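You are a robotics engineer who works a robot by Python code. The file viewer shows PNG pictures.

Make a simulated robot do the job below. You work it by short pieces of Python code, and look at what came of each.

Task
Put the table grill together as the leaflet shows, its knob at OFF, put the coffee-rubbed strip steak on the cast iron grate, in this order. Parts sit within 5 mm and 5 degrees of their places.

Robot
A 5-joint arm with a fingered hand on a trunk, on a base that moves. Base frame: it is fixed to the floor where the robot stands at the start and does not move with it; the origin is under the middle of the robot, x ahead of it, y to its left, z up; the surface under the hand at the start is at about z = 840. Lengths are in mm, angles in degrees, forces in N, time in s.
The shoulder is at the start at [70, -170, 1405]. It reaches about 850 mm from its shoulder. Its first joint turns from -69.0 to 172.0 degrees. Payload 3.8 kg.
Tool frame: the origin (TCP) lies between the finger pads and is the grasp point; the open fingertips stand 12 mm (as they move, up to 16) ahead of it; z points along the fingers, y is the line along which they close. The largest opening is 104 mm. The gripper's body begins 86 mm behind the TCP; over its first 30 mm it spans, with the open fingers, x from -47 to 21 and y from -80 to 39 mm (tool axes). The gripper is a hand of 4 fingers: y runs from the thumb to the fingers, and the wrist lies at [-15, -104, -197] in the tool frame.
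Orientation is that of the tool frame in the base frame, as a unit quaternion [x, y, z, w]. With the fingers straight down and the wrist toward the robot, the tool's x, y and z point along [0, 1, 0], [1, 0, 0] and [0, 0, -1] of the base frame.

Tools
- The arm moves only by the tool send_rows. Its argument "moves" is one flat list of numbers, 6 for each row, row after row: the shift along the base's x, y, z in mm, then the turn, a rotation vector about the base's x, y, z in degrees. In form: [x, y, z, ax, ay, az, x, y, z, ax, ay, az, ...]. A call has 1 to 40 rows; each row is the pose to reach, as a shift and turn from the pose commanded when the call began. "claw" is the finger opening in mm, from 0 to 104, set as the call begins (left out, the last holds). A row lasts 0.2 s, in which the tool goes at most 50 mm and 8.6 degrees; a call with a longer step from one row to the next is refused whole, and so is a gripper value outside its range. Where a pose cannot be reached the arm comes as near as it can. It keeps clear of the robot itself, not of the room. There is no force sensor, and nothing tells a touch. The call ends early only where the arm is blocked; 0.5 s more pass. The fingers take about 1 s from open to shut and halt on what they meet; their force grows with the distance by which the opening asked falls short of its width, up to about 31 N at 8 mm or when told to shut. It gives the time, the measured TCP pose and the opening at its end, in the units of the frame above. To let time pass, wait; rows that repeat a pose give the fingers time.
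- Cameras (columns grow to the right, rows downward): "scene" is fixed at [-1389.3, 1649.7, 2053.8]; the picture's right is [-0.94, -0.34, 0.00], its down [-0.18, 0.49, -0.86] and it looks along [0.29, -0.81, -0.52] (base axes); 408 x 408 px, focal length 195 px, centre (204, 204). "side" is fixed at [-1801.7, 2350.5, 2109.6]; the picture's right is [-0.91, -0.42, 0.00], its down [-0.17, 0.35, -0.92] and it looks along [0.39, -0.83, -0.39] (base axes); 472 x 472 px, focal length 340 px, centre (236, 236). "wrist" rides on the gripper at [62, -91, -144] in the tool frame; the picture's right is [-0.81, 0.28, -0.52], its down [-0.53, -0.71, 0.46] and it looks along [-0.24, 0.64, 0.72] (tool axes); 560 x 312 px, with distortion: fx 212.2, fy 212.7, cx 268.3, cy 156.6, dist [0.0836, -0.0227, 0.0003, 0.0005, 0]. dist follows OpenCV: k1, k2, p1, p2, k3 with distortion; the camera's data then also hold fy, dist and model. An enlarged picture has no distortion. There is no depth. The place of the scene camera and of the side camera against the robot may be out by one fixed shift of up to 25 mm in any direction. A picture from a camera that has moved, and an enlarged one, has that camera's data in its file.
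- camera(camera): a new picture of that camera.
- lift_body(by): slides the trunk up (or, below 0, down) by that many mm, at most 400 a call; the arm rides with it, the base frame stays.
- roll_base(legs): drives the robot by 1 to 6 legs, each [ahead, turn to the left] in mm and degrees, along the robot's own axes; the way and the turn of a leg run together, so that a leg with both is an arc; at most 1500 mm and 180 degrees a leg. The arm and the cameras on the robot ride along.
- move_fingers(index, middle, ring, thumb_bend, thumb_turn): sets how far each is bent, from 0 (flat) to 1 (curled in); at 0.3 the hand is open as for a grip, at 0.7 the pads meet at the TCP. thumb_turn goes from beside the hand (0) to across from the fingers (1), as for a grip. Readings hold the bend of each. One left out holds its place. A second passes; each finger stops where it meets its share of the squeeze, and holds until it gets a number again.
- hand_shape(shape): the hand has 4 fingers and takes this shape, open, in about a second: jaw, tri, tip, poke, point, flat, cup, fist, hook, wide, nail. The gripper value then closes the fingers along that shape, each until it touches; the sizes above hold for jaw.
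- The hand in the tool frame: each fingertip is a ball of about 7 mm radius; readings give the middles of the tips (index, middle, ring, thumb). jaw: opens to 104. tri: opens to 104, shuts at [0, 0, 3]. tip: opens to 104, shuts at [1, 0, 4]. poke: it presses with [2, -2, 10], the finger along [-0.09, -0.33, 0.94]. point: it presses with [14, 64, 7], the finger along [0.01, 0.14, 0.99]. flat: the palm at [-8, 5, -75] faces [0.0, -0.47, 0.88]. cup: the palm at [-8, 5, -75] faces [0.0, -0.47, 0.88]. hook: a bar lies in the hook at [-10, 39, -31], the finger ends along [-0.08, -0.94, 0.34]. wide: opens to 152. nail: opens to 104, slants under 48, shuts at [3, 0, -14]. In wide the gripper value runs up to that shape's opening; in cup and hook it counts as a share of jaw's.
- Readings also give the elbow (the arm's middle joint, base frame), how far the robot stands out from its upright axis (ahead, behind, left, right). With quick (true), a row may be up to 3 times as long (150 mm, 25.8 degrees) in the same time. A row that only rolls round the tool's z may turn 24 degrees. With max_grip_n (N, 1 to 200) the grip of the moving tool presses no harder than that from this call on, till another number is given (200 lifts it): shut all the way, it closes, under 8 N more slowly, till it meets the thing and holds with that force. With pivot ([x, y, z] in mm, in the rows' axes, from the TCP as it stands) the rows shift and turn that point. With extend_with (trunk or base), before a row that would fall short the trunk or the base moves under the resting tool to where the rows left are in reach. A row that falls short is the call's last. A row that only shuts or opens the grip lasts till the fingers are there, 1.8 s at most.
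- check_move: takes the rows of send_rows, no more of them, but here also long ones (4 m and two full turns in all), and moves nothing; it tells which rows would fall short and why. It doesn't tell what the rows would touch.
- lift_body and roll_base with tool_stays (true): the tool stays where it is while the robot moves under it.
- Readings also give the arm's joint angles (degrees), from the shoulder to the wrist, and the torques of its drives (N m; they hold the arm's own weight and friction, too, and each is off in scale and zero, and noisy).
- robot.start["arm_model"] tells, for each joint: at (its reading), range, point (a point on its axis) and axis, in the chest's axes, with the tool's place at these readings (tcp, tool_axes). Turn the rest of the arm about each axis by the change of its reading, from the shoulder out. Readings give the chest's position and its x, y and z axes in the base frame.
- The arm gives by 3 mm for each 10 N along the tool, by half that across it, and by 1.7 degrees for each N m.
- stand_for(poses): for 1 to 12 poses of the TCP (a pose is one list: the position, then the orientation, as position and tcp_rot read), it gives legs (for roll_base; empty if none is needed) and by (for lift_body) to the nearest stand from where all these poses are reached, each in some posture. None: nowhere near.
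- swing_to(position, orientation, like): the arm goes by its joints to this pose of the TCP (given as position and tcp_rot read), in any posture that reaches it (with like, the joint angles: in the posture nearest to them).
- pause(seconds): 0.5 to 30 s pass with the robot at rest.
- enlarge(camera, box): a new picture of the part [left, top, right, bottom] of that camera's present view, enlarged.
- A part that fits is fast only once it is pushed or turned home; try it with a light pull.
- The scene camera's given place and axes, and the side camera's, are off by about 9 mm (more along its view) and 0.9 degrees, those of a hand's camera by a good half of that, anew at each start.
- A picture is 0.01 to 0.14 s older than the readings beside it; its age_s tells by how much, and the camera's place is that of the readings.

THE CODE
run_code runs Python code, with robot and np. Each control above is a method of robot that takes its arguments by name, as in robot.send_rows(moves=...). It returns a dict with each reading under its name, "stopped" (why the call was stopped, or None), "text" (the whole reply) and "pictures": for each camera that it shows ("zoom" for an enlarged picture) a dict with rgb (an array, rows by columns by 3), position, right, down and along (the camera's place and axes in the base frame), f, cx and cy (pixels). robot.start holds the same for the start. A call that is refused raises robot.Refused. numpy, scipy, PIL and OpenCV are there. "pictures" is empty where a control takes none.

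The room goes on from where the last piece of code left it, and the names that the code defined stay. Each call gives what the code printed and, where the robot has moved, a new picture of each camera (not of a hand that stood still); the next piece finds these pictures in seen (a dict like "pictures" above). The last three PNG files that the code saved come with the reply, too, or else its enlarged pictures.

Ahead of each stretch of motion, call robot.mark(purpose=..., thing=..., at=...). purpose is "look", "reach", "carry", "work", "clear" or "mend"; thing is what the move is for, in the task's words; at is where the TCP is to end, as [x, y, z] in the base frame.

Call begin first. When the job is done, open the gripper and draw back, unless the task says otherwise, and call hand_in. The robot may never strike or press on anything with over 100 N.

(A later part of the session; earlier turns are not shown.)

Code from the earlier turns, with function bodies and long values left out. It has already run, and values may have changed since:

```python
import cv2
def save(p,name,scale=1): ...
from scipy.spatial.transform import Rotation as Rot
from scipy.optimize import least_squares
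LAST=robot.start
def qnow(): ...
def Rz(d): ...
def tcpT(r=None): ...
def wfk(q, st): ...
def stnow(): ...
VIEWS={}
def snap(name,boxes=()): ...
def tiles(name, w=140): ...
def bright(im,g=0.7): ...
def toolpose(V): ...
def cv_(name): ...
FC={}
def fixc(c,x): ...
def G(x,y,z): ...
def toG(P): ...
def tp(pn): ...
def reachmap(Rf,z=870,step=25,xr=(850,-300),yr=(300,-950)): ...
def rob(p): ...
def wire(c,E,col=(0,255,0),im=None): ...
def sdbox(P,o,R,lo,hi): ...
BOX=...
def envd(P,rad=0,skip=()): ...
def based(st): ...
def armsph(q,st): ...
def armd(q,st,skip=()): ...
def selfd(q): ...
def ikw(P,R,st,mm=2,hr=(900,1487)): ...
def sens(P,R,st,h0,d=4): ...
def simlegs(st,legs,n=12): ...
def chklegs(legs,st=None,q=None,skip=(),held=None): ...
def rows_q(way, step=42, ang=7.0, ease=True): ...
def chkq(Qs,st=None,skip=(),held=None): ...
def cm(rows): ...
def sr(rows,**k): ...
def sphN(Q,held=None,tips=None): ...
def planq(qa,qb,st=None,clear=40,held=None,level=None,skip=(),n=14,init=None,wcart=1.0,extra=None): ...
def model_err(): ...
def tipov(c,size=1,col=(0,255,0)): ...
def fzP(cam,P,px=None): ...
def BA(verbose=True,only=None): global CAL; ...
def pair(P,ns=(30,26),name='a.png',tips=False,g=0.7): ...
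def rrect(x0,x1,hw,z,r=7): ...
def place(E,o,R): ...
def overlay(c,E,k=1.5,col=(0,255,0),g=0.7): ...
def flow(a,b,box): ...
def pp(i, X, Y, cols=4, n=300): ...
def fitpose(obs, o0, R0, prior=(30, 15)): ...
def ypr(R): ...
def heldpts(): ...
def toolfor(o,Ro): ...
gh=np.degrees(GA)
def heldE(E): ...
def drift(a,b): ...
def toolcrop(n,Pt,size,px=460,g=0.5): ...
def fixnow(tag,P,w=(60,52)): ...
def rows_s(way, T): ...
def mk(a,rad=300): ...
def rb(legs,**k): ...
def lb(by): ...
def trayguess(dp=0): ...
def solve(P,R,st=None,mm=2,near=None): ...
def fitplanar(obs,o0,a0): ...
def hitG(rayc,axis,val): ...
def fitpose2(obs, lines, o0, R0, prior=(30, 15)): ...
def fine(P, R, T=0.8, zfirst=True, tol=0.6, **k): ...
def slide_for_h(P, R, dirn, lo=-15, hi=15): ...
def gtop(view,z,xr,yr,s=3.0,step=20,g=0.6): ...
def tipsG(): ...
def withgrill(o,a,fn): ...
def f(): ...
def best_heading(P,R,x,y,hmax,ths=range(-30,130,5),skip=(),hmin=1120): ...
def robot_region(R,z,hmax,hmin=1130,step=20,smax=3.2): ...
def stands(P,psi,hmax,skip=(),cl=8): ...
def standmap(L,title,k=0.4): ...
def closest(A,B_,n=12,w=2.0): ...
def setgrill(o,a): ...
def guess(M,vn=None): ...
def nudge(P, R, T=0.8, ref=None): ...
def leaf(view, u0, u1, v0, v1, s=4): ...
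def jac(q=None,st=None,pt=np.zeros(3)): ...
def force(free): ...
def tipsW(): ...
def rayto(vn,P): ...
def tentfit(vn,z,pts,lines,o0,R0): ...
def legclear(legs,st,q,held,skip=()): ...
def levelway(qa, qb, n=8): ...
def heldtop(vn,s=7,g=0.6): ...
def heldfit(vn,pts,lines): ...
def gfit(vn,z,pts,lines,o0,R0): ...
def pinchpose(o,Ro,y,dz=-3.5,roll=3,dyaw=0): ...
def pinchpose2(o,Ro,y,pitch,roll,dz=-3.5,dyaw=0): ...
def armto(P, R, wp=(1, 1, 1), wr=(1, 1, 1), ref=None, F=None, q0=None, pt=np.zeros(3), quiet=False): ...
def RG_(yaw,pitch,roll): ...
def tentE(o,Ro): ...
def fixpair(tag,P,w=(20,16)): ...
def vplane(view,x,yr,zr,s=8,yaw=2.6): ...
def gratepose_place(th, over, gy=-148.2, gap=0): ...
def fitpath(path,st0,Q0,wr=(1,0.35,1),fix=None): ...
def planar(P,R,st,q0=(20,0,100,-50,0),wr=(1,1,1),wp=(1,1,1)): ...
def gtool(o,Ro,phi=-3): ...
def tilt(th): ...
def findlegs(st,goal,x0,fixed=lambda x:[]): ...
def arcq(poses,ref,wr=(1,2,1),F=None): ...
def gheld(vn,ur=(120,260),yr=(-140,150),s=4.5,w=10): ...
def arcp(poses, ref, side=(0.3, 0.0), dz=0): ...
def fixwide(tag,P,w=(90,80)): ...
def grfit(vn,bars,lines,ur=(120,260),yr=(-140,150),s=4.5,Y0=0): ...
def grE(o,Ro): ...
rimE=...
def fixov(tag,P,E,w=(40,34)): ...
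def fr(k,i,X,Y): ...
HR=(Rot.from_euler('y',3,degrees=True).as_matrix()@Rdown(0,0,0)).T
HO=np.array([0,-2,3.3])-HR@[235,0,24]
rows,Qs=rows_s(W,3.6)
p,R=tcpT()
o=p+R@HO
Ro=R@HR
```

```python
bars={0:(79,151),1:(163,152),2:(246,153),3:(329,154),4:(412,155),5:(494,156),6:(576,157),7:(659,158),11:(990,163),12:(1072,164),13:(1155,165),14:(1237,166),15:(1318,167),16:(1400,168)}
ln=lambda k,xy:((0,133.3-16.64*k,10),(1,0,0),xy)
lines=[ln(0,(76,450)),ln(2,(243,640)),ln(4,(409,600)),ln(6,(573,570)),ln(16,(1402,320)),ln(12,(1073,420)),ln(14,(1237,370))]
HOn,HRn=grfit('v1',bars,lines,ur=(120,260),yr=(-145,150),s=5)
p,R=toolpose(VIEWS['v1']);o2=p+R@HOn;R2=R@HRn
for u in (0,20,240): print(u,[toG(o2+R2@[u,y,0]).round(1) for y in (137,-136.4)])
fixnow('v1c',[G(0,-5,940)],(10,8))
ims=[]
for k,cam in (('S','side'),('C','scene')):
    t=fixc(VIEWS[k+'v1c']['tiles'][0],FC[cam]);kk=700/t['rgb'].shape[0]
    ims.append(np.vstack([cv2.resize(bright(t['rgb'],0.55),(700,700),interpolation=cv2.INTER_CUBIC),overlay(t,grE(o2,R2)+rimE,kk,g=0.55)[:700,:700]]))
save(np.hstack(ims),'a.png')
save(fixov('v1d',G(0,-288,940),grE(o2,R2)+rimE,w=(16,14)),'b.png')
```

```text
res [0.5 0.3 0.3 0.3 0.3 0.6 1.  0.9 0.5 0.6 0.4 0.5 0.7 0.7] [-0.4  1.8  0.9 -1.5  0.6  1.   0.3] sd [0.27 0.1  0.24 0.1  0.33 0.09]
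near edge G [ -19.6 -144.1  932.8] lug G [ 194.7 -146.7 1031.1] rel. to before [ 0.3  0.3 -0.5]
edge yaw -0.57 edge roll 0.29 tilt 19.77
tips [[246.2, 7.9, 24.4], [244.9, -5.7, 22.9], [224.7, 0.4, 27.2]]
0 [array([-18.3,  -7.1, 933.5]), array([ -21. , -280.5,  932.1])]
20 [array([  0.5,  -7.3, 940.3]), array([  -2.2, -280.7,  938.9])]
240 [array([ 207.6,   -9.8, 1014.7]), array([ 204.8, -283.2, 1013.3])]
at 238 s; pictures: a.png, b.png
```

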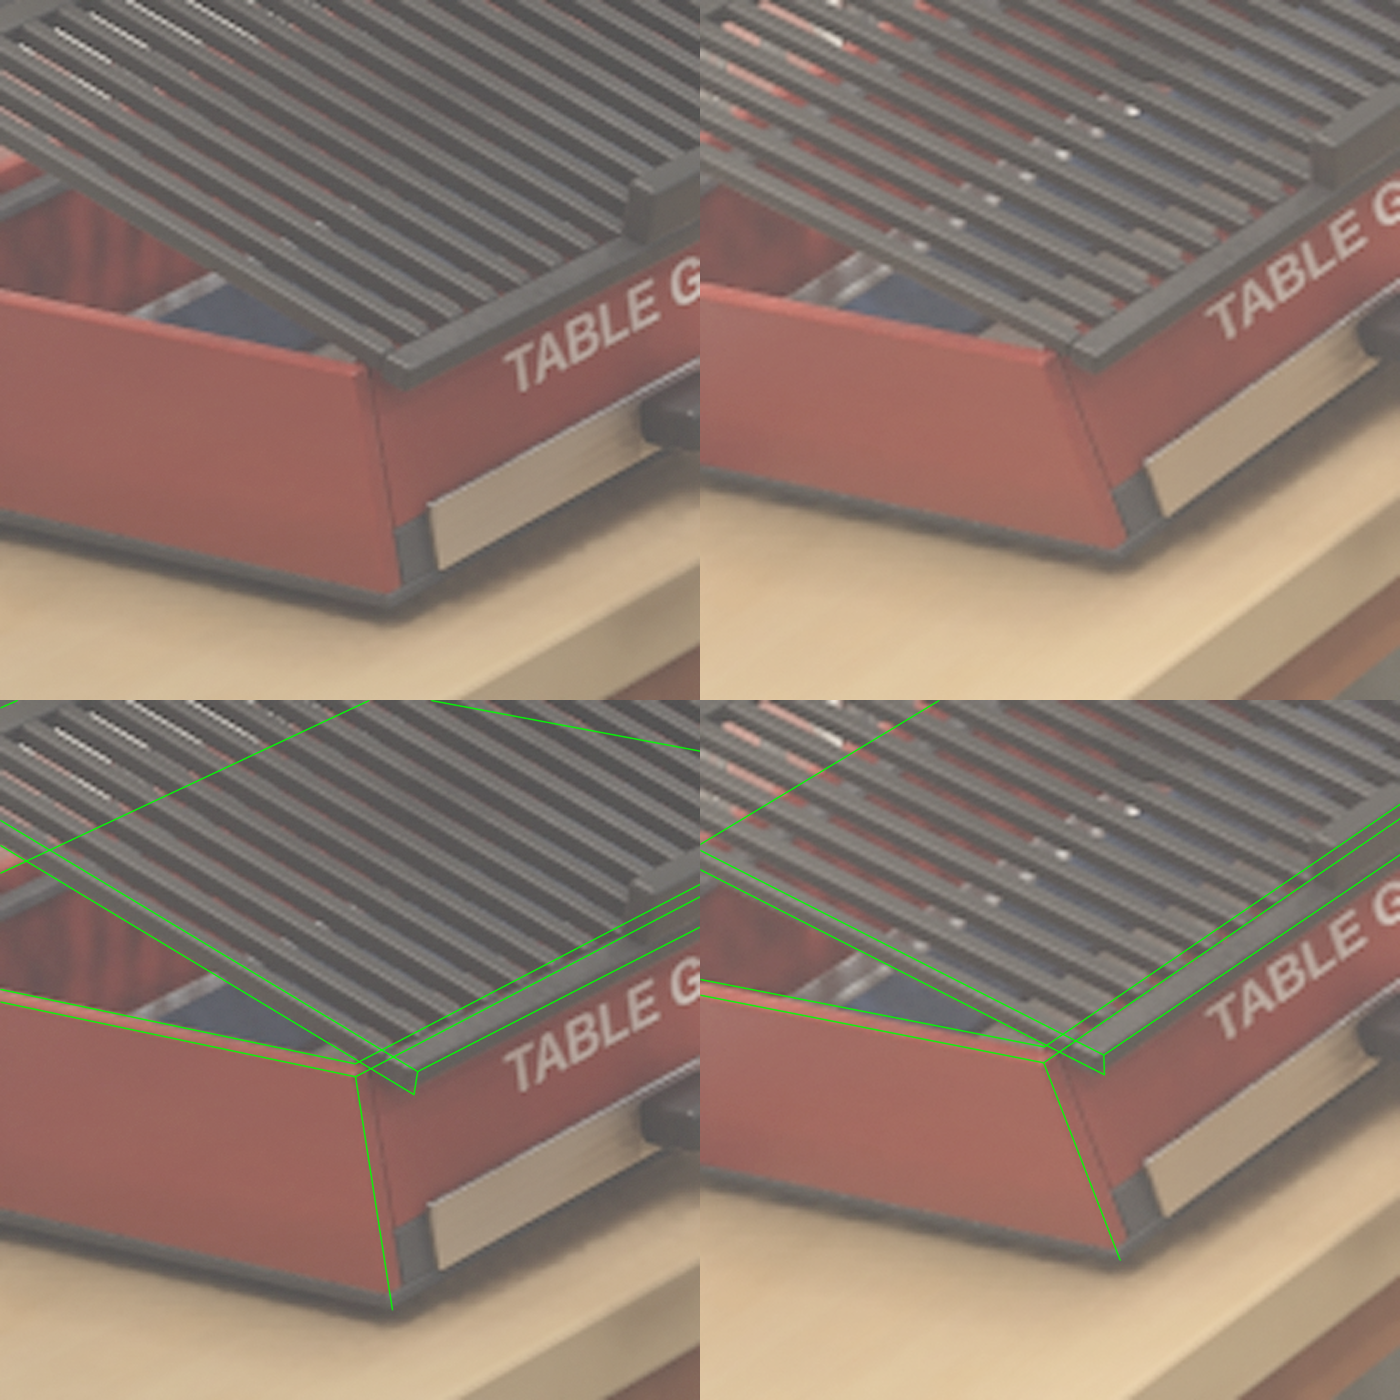

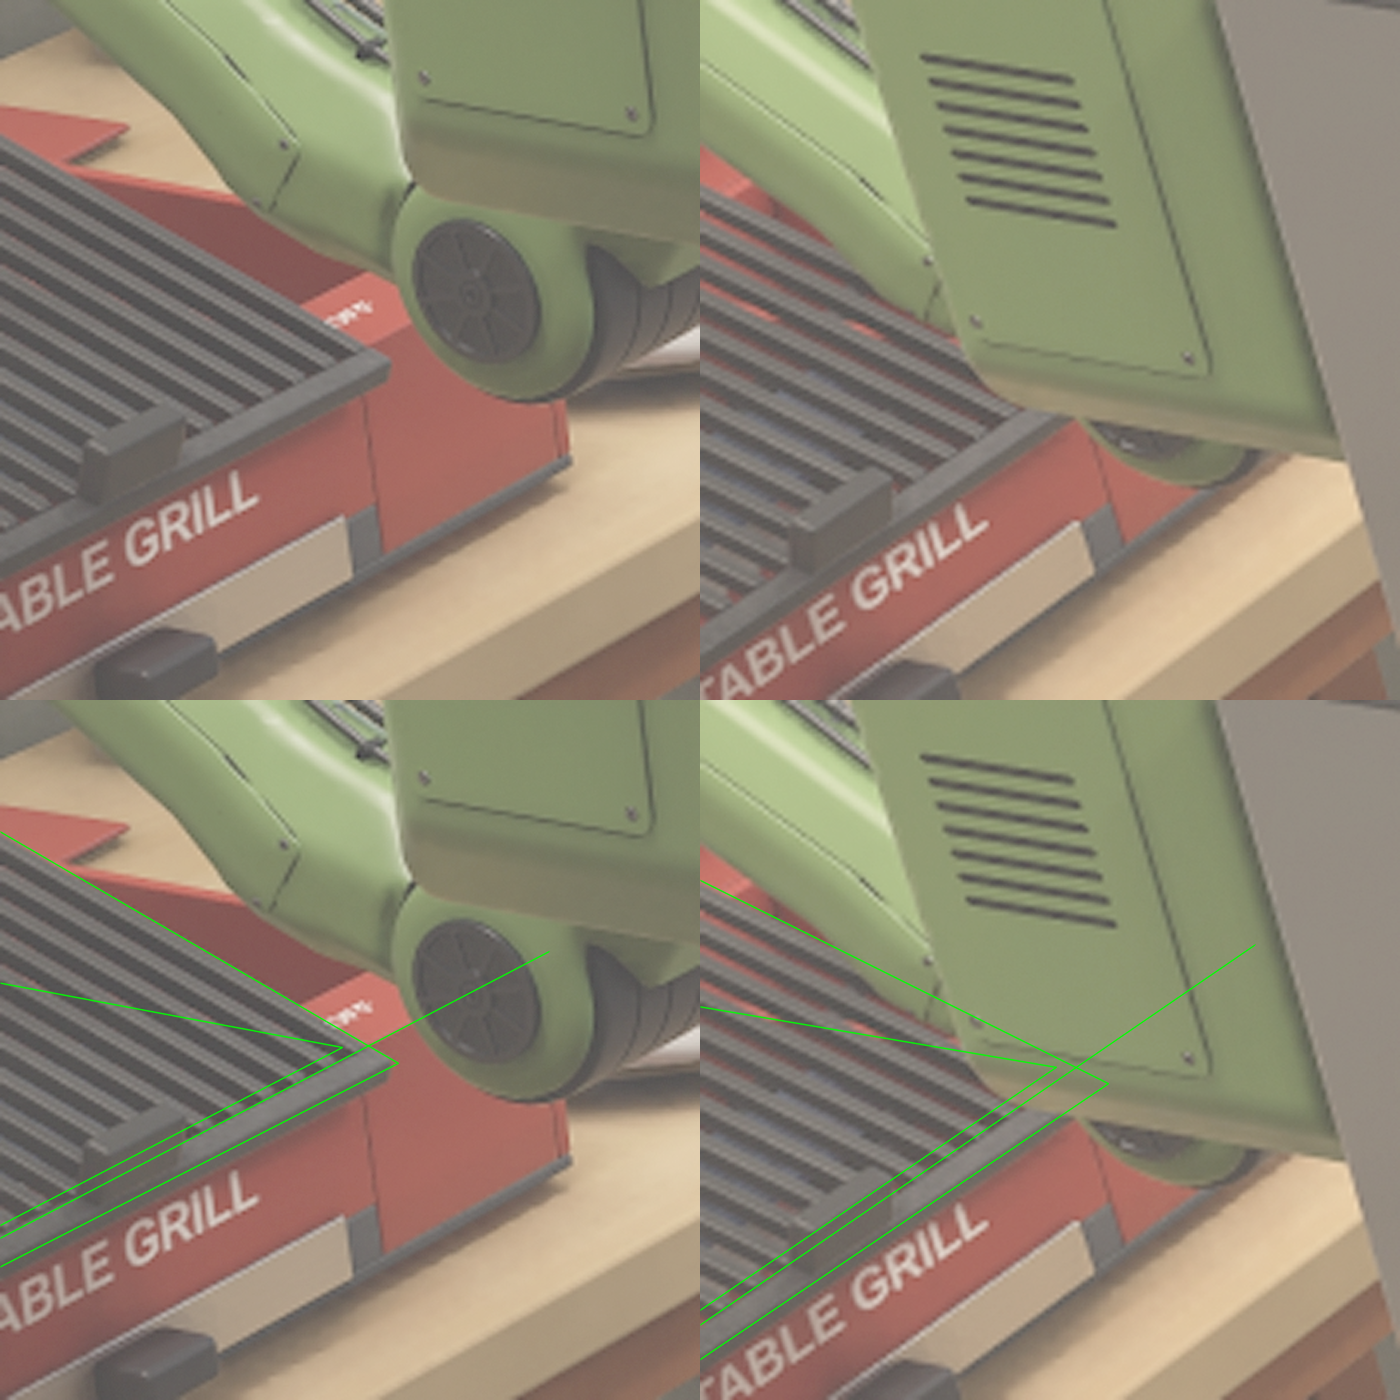

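```python
p,R=toolpose(VIEWS['v1']);c0=np.array([235,0,24.])
HO=(HOn+HRn@c0)-HR@c0;print(HO,HO+HR@c0)
def gp(th,over,gylug,yaw=0,dz=0):
    o_,R_=gratepose_place(th,over,gylug);L=o_+R_@c0+[0,0,dz];R2_=Rz(yaw)@R_;return L-R2_@c0,R2_
ref=toolpose(VIEWS['v1'])
poses=[gp(17,18.5,-154,0.7),gp(14,14,-159,1.5),gp(11.5,7,-160,1.5),gp(10,-1.5,-160,1.5)]
W=arcq(poses,ref,wr=(1.5,1.5,1))
rows,Qs=rows_s(W,2.4);print(rows.round(1));cm(rows);chkq(Qs,skip=('grate','lug1','lug2'))
print(list(BOX))
```

```text
[   0.71 -234.97   40.5 ] [ 0.71 -1.55  4.24]
q [ 32.3   0.6  90.6 -71.9  -0. ] err [ 0.   0.  -0.  -0.6 -0.  -1.4]
q [ 34.9   1.   85.4 -72.3  -0.2] err [ 0.   0.1 -0.  -1.  -0.  -2.3]
q [ 37.7   1.1  79.7 -72.   -0.4] err [ 0.   0.1 -0.  -1.1 -0.  -2.3]
q [ 40.2   1.   74.8 -71.1  -0.5] err [ 0.   0.1 -0.  -1.1  0.  -2.2]
[[  0.2  -0.2  -0.2  -0.    0.1  -0. ]
 [  1.1  -1.3  -1.5  -0.1   0.5  -0.1]
 [  3.3  -3.7  -4.3  -0.2   1.5  -0.3]
 [  6.8  -6.7  -8.4  -0.5   2.9  -0.5]
 [ 11.6  -9.8 -13.5  -0.8   4.6  -0.7]
 [ 17.  -11.6 -18.9  -1.1   6.3  -0.7]
 [ 22.7 -12.  -23.5  -1.2   7.7  -0.7]
 [ 27.8 -12.2 -26.9  -1.2   8.8  -0.7]
 [ 32.2 -12.  -28.9  -1.3   9.5  -0.7]
 [ 35.1 -11.9 -29.9  -1.3   9.9  -0.7]
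 [ 36.4 -11.8 -30.3  -1.3  10.   -0.6]
 [ 36.6 -11.7 -30.3  -1.3  10.   -0.6]]
every row is in reach
fingertips at the last pose, as now bent (base frame): [[539.0, 356.0, 1006.0], [539.0, 343.0, 1005.0], [518.0, 324.0, 1073.0], [518.0, 348.0, 1005.0]]
n 12 arm (112.0, 'grear') tips/held (57.3, 'grear') self 6 margin 22.9 end [ 527.8  347.  1009.9]
['table', 'wall', 'leaflet', 'can', 'plate', 'grate', 'lug1', 'lug2', 'island', 'steak', 'gfront', 'grear', 'gleft', 'gright', 'gdiv', 'gdeck', 'gfloor']
at 238 s; pictures: scene, wrist, side
```

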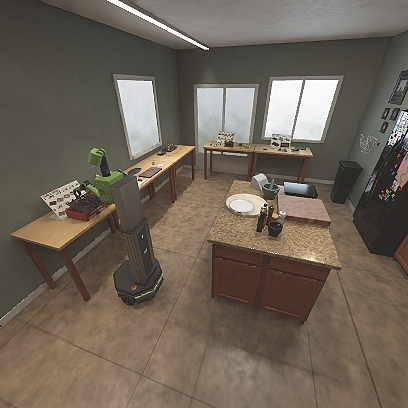

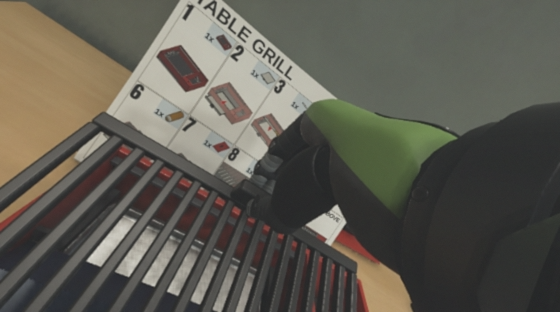

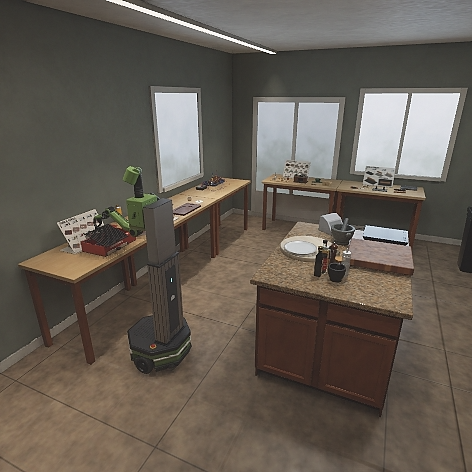

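```python
for k in ('grate','lug1','lug2'): BOX.pop(k,None)
robot.mark(purpose="carry",thing="grate",at=[528,347,1010])
sr(rows)
snap('v2');tiles('v2')
save(gheld('v2',ur=(120,260),yr=(-145,150),s=5),'a.png')
save(gtop(cv_('v2'),940,(140,280),(-420,20),s=3.5,step=10),'b.png')
p,R=tcpT();o=p+R@HO;Ro=R@HR;print(toG(o).round(1),ypr(Rz(-gh)@Ro))
save(fixov('v2b',G(0,-5,940),grE(o,Ro)+rimE,w=(16,14)),'c.png')
```

```text
{'stopped': None, 'time_s': 241.1, 'position': [521.3, 349.3, 1004.1], 'width': 2.7, 'joint angles': [39.7, 0.9, 0.0, 75.0, 0.0, -71.4, -0.5], 'robot x, y, heading': [-188.1, 489.0, 1.5], 'chest position': [-188.9, 490.5, 1340.1], 'joint torques': [32.44, -0.42, 1.39, 11.92, -0.14, 5.56, 0.3]}
[  -6.1 -155.6  937.7] [-0.49 -9.39 -0.99]
at 241 s; pictures: scene, wrist, side, a.png, b.png, c.png
```

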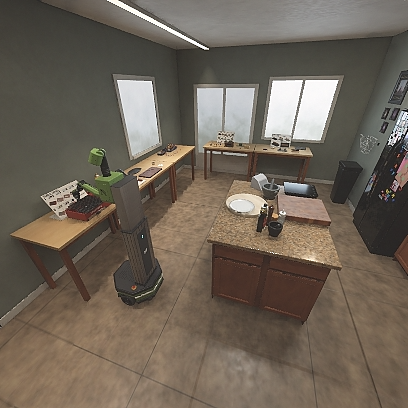

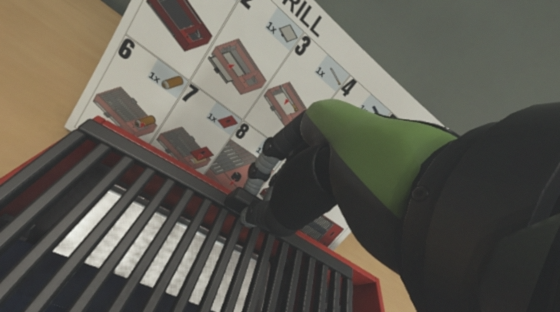

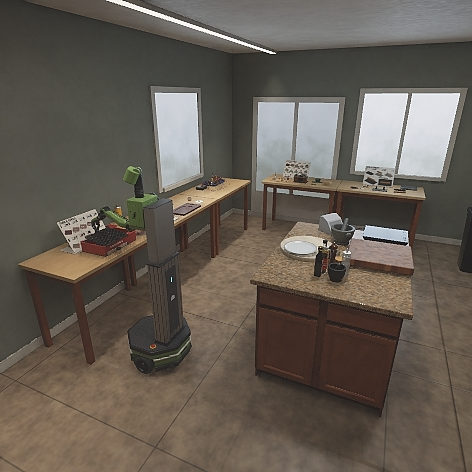

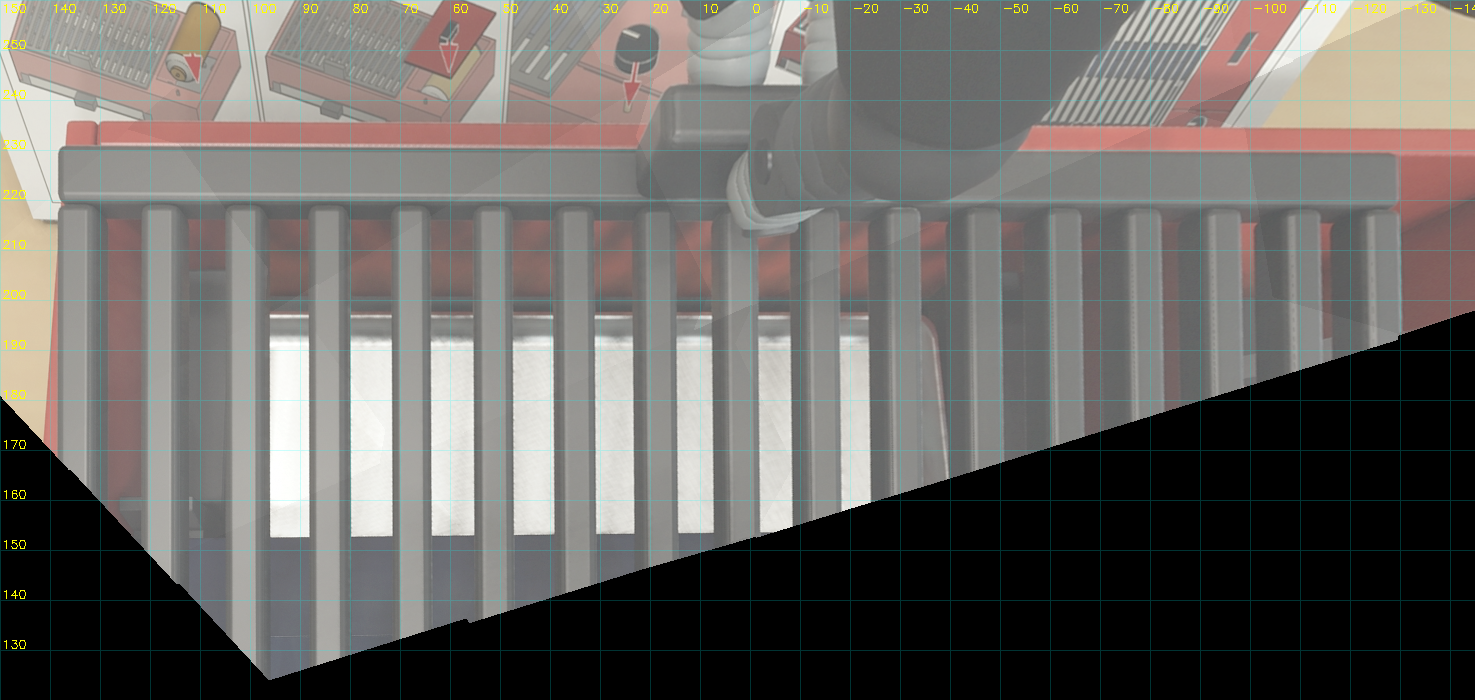

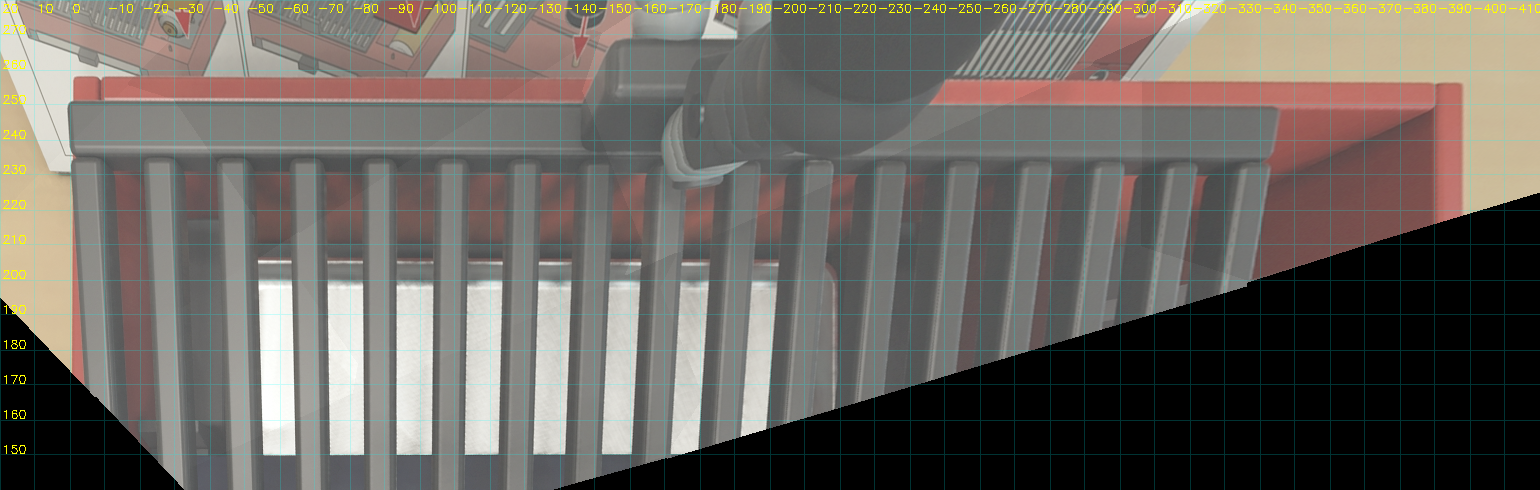

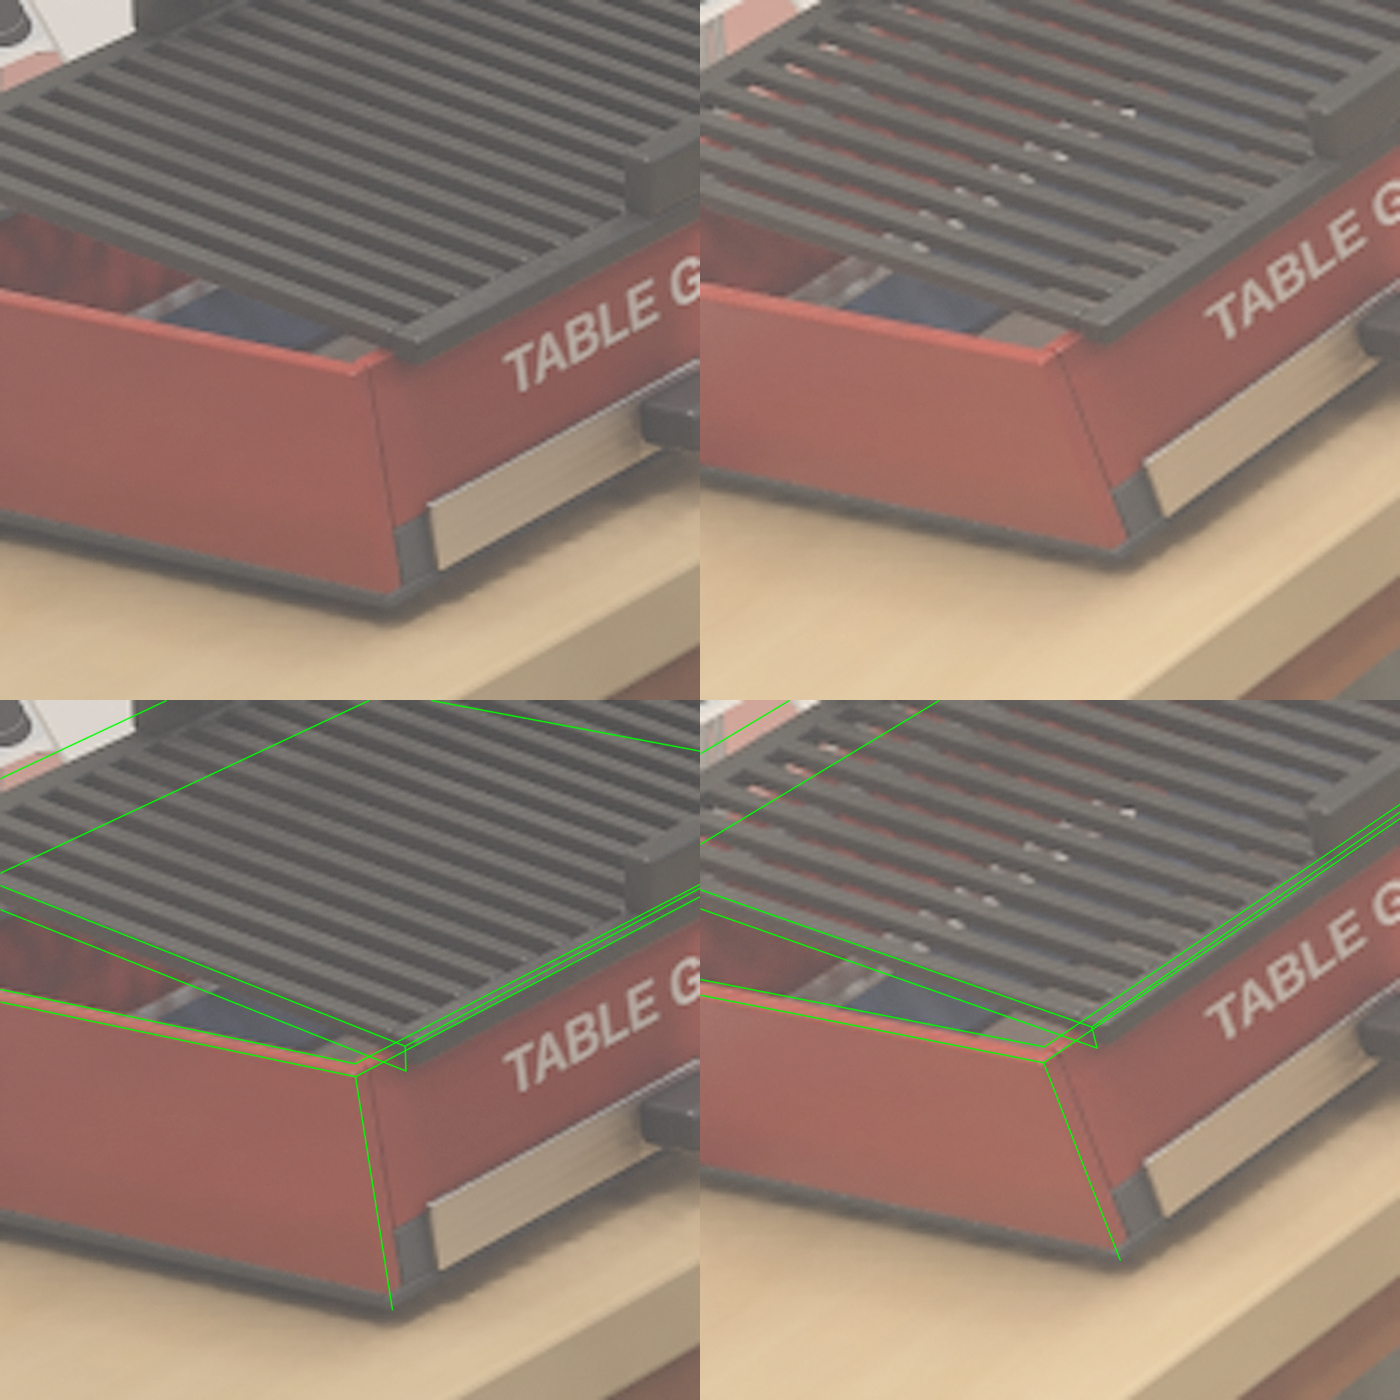

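```python
print(LAST['fingertips'],LAST.get('fingers'),[k for k in LAST])
bars={0:(79,206),1:(162,206),2:(245,206),3:(328,206),4:(411,207),5:(493,207),6:(575,207),7:(656,207),10:(903,208),11:(983,208),12:(1064,209),13:(1144,209),14:(1224,209),15:(1303,210),16:(1383,210)}
lines=[ln(0,(78,450)),ln(2,(247,640)),ln(4,(413,600)),ln(6,(576,570)),ln(16,(1384,320)),ln(12,(1067,420)),ln(14,(1226,370))]
HOn,HRn=grfit('v2',bars,lines,ur=(120,260),yr=(-145,150),s=5)
p,R=toolpose(VIEWS['v2']);o2=p+R@HOn;R2=R@HRn
for u in (0,12,240): print(u,[toG(o2+R2@[u,y,0]).round(1) for y in (137,-136.4)])
save(fixov('v2c',G(0,-5,940),grE(o2,R2)+rimE,w=(16,14)),'a.png')
save(fixov('v2d',G(230,-150,990),grE(o2,R2)+rimE,w=(16,14)),'b.png')
save(fixov('v2e',G(0,-288,940),grE(o2,R2)+rimE,w=(16,14)),'c.png')
```

```text
[[10.0, 0.7, 0.9], [-10.2, 0.6, 0.8], [-24.8, -4.2, -65.2], [1.5, -18.9, 3.8]] None ['stopped', 'text', 'time_s', 'position', 'tcp_rot', 'width', 'shape', 'bend', 'fingertips', 'joint angles', 'joint torques', 'elbow', "joints allow a turn about the tool's z of", 'trunk travel left (down, up)', 'robot x, y, heading', 'stands out', 'chest position', 'chest axes', 'pictures']
res [0.4 0.1 0.1 0.2 0.1 0.2 0.4 0.9 0.5 0.2 0.3 0.1 0.1 0.4 0.3] [-0.4  0.9  0.6 -1.5 -0.6  1.3  0.2] sd [0.23 0.1  0.28 0.11 0.39 0.08]
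near edge G [ -14.1 -156.   935.7] lug G [ 214.9 -156.9  992.3] rel. to before [1.  0.4 0.2]
edge yaw -0.24 edge roll -0.09 tilt 9.03
tips [[246.1, 8.4, 29.7], [245.9, -11.8, 30.2], [226.3, -0.0, 27.8]]
0 [array([-13.5, -19. , 935.5]), array([ -14.7, -292.4,  935.9])]
12 [array([ -1.7, -19.1, 937.3]), array([  -2.8, -292.4,  937.8])]
240 [array([223.5, -19.9, 973.1]), array([ 222.4, -293.3,  973.5])]
at 241 s; pictures: a.png, b.png, c.png
```

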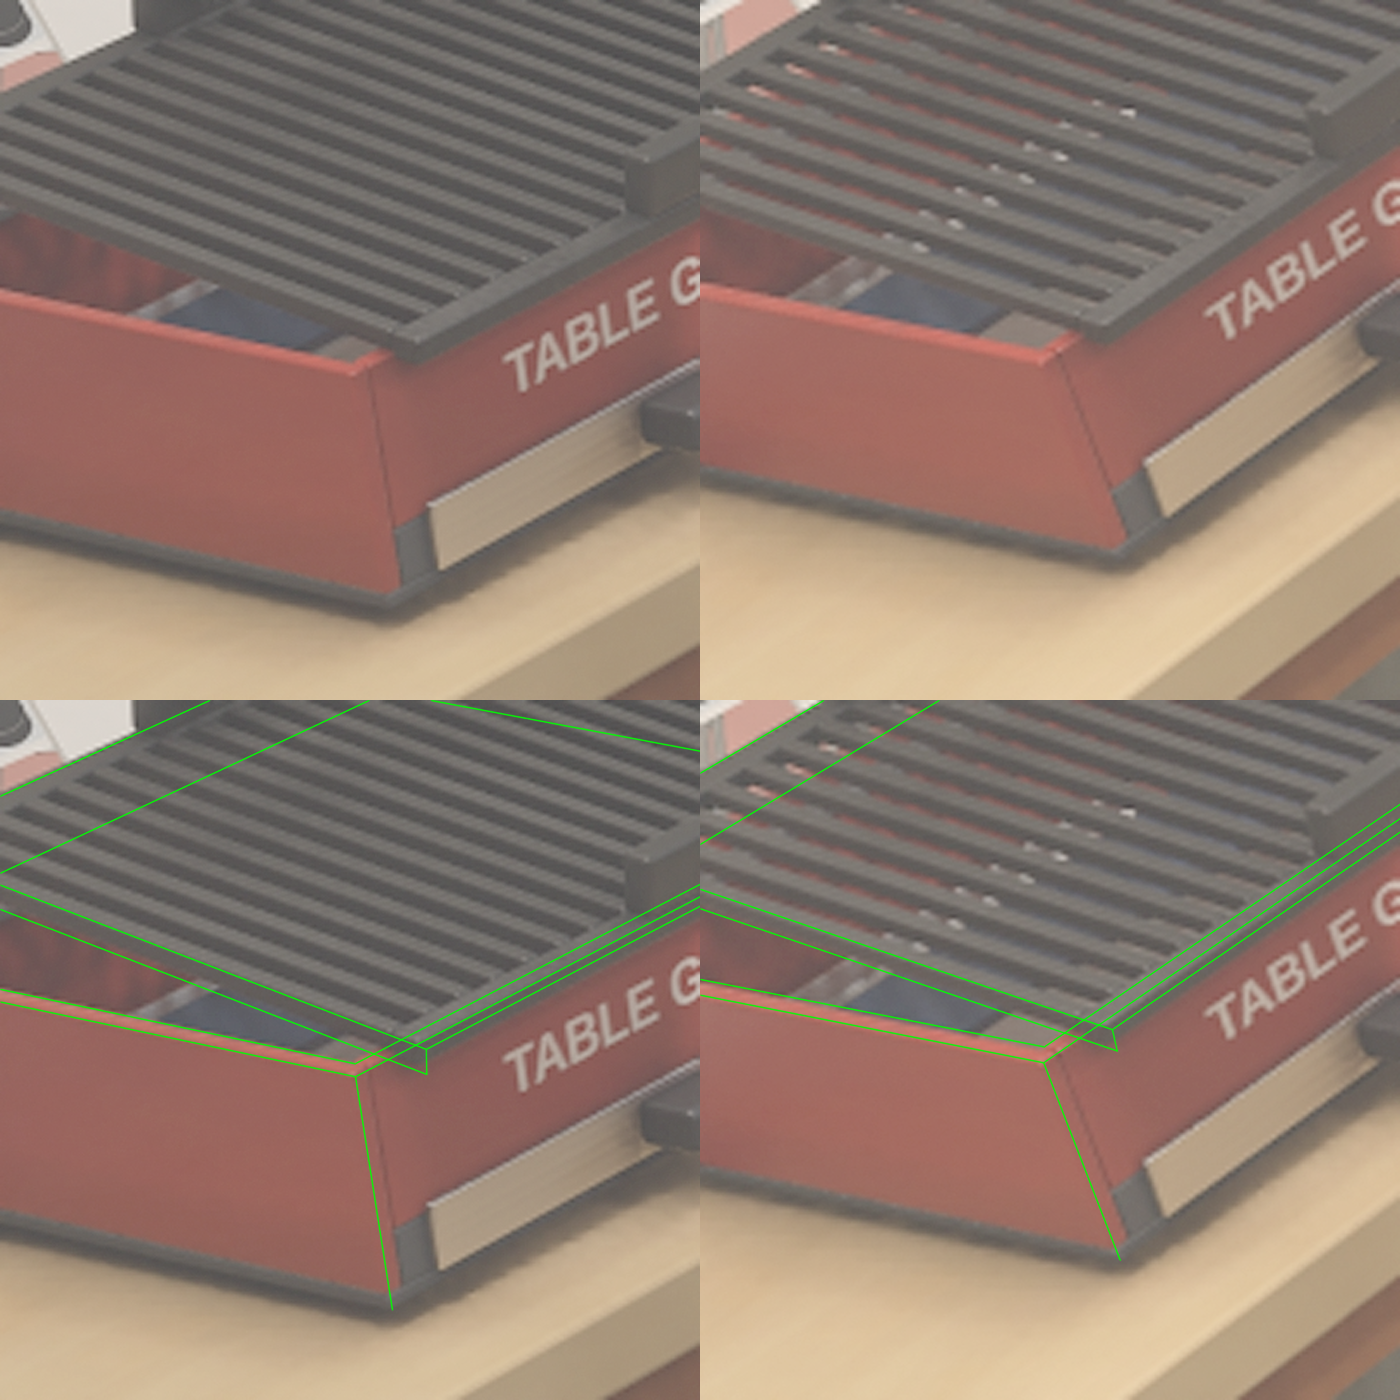

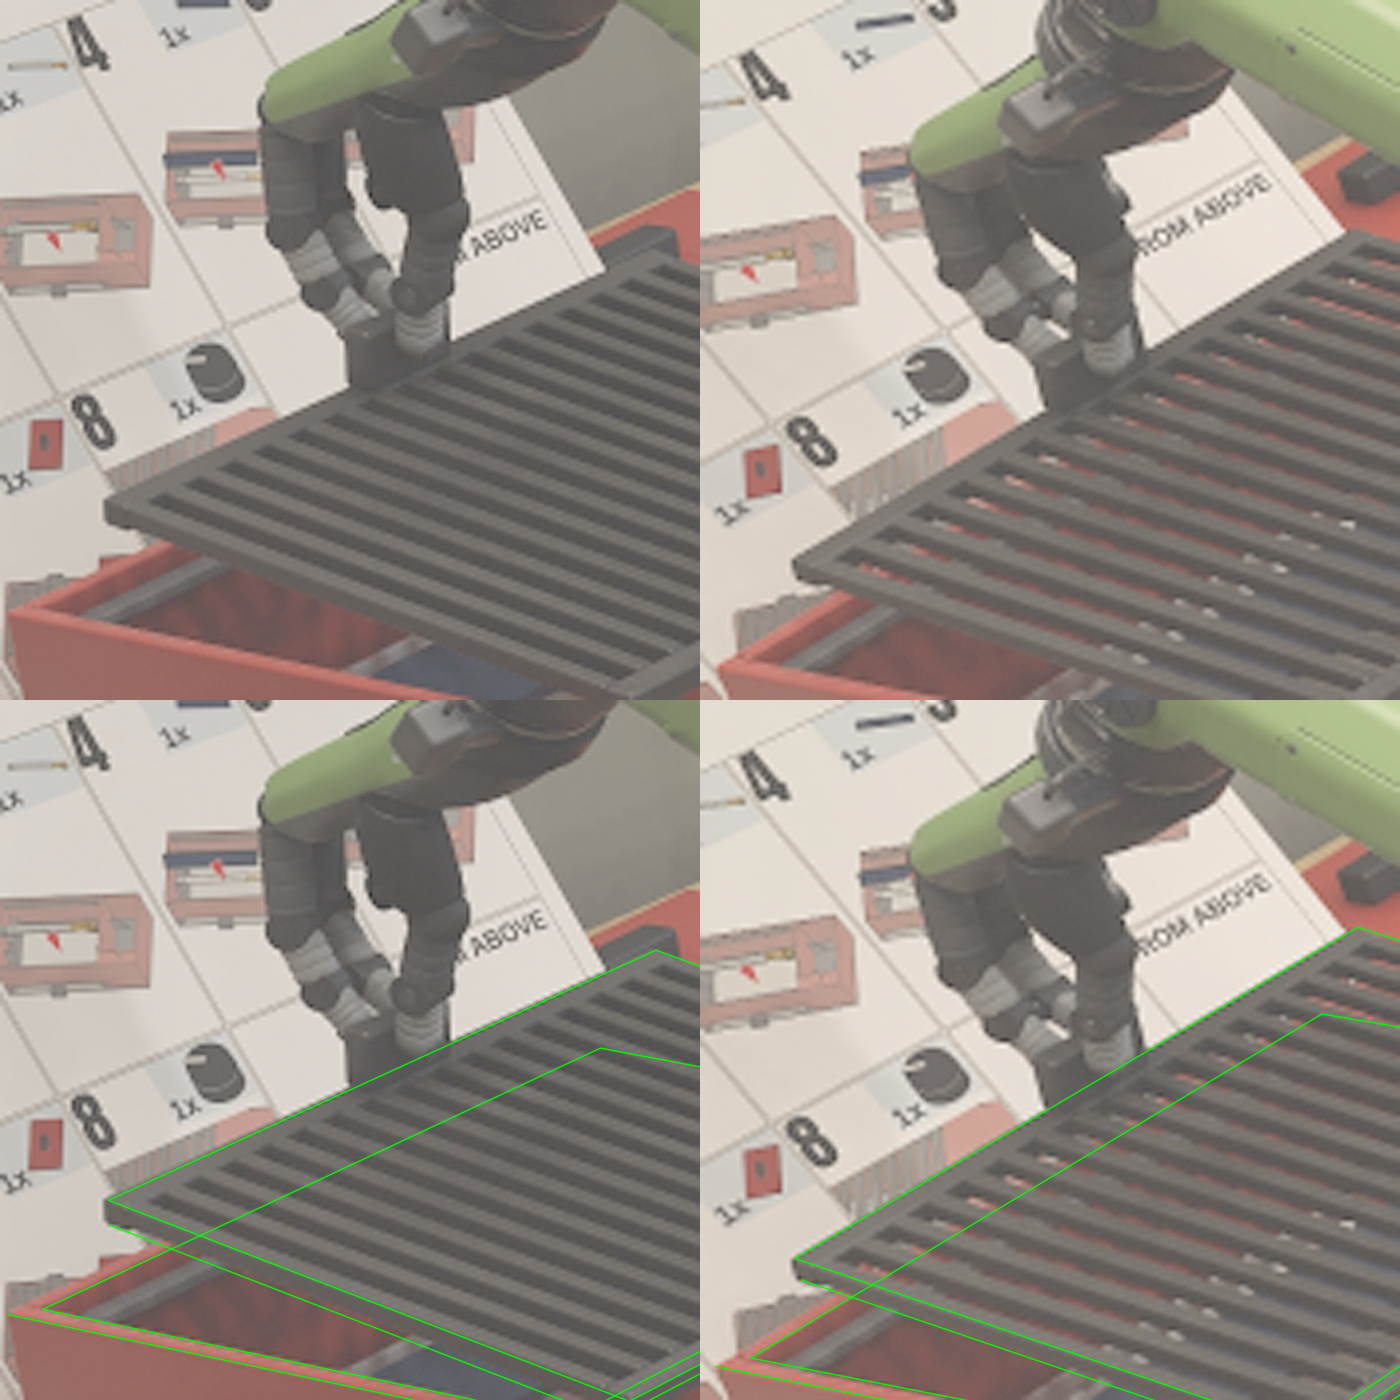

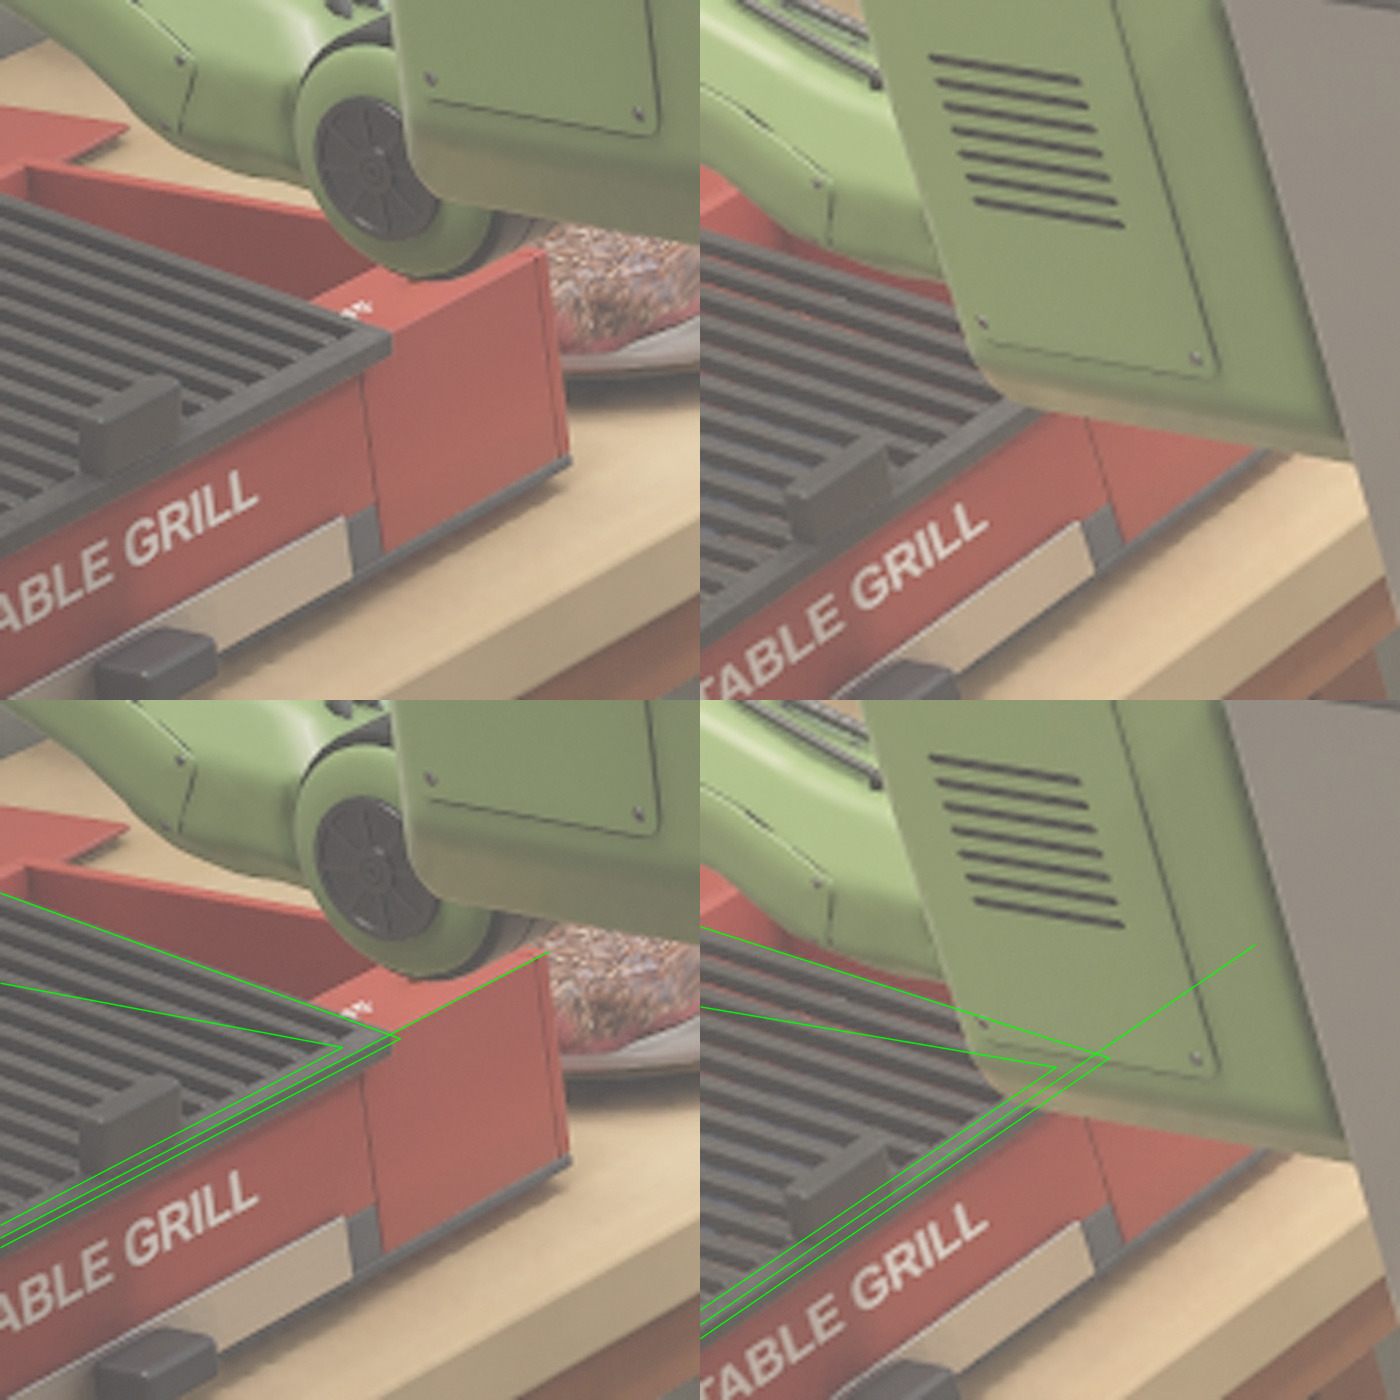

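```python
REFq=W[0].copy();REFp=toolpose(VIEWS['v1']);REFst=np.array(VIEWS['v1']['st']);QC=Qs[-1].copy()
def cpose(q):
    pm,Rm=wfk(REFq,REFst);p_,R_=wfk(q,REFst);return p_-pm+REFp[0],R_@Rm.T@REFp[1]
def cpath(targets,wr=(1,1.5,1),pt=np.array([0.71,-1.55,4.24])):
    # targets: (gx,gy,z,pitch,yaw,roll) of the grip point, as commanded
    Wp=[QC.copy()];F=Rz(gh)
    for gx,gy,z,pi,ya,ro in targets:
        P=G(gx,gy,z);Rt=RG_(ya,pi,ro)
        def err(q):
            p_,R_=cpose(q);return np.r_[F.T@(p_+R_@pt-P),F.T@np.degrees(Rot.from_matrix(R_@Rt.T).as_rotvec())]
        q=least_squares(lambda q:err(q)*np.r_[2,2,2,wr],Wp[-1]).x;Wp.append(q);print(q.round(1),err(q).round(1))
    return np.array(Wp)
p_,R_=cpose(QC);print(toG(p_+R_@[0.71,-1.55,4.24]).round(1),np.degrees(Rot.from_matrix(Rz(-gh)@R_@RG_(0,0,0).T@Rz(gh)).as_rotvec()).round(1))
Wp=cpath([(222,-160,997,5,0,-1),(225,-160,982,1.5,0,-1),(228,-160,968,-2,0,-1.5),(229,-160,959,-3.5,0,-2.5)])
rows,Qs=rows_s(Wp,2.2);print(rows.round(1));cm(rows);chkq(Qs)
```

```text
[ 228.8 -160.  1004.7] [-1.2 -7.  -0.6]
[ 40.    1.   74.5 -72.6  -0.9] [ 0.   0.  -0.  -0.4  0.  -0.3]
[ 42.3   1.   68.4 -72.3  -1. ] [ 0.   0.  -0.  -0.3  0.  -0.2]
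[ 45.1   0.9  61.5 -71.6  -1.4] [-0.  -0.   0.   0.1 -0.   0. ]
[ 46.3   0.9  57.9 -70.7  -2. ] [-0.  -0.   0.   0.8 -0.   0.5]
[[ -0.7  -0.   -0.7  -0.    0.2   0. ]
 [ -4.7  -0.2  -5.1  -0.2   1.4   0.2]
 [ -6.8  -0.2  -9.7  -0.3   2.3   0.3]
 [ -5.5  -0.2 -15.6  -0.3   3.7   0.3]
 [ -3.3  -0.1 -22.9  -0.4   5.5   0.3]
 [ -1.6  -0.1 -29.1  -0.5   7.1   0.4]
 [ -0.3  -0.  -34.7  -0.6   8.5   0.5]
 [  0.3   0.  -40.1  -0.7   9.6   0.7]
 [  0.9   0.1 -43.8  -0.9  10.2   0.9]
 [  1.1   0.1 -45.6  -0.9  10.4   1. ]
 [  1.1   0.1 -45.9  -1.   10.4   1.1]]
every row is in reach
fingertips at the last pose, as now bent (base frame): [[531.0, 358.0, 961.0], [532.0, 338.0, 962.0], [532.0, 325.0, 1028.0], [511.0, 349.0, 960.0]]
n 11 arm (61.0, 'grear') tips/held (22.5, 'grear') self 22 margin 23.9 end [525.9 346.6 964.1]
at 241 s; pictures: scene, wrist, side
```

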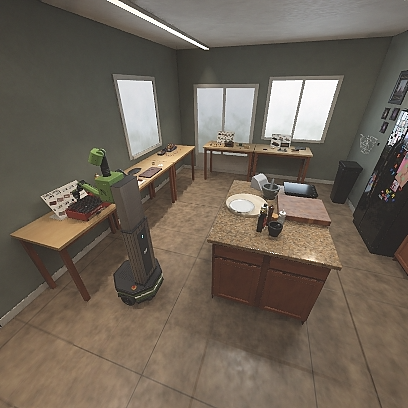

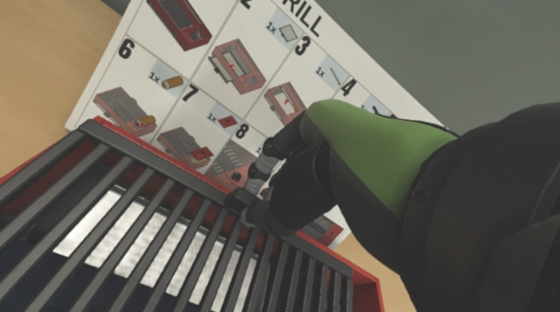

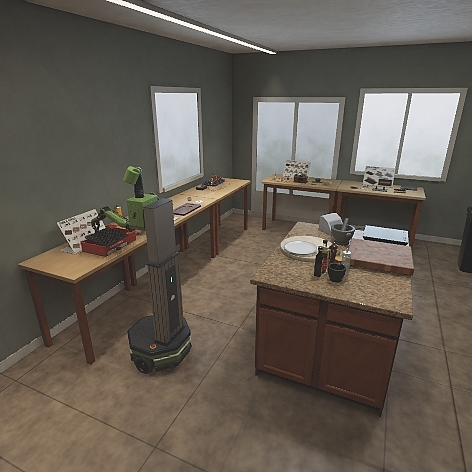

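```python
robot.mark(purpose="mend",thing="grate",at=[529,347,964])
sr(rows);QC=Qs[-1].copy();print(LAST['fingertips'])
snap('v3');tiles('v3')
HO,HR_old=HOn.copy(),HR.copy();HR=HRn.copy()
save(gheld('v3',ur=(120,260),yr=(-145,150),s=5),'a.png')
p,R=tcpT();o=p+R@HO;Ro=R@HR;print(toG(o).round(1),ypr(Rz(-gh)@Ro))
save(fixwide('v3b',G(60,-150,940),w=(44,38)),'b.png')
save(fixov('v3e',G(0,-288,940),grE(o,Ro)+rimE,w=(16,14)),'c.png')
```

```text
{'stopped': None, 'time_s': 243.7, 'position': [528.8, 348.6, 970.9], 'width': 2.9, 'joint angles': [46.8, 0.8, 0.0, 58.0, 0.0, -71.3, -1.6], 'robot x, y, heading': [-188.1, 489.0, 1.5], 'chest position': [-189.5, 490.4, 1339.8], 'joint torques': [21.59, -0.59, 1.63, 6.62, -0.14, 2.31, 0.05]}
[[9.8, 2.8, 1.5], [-10.5, 3.7, 1.6], [-24.8, -4.2, -65.2], [2.8, -17.9, 3.3]]
[ -15.4 -159.7  943.4] [ 0.54  0.78 -0.47]
at 244 s; pictures: scene, wrist, side, a.png, b.png, c.png
```

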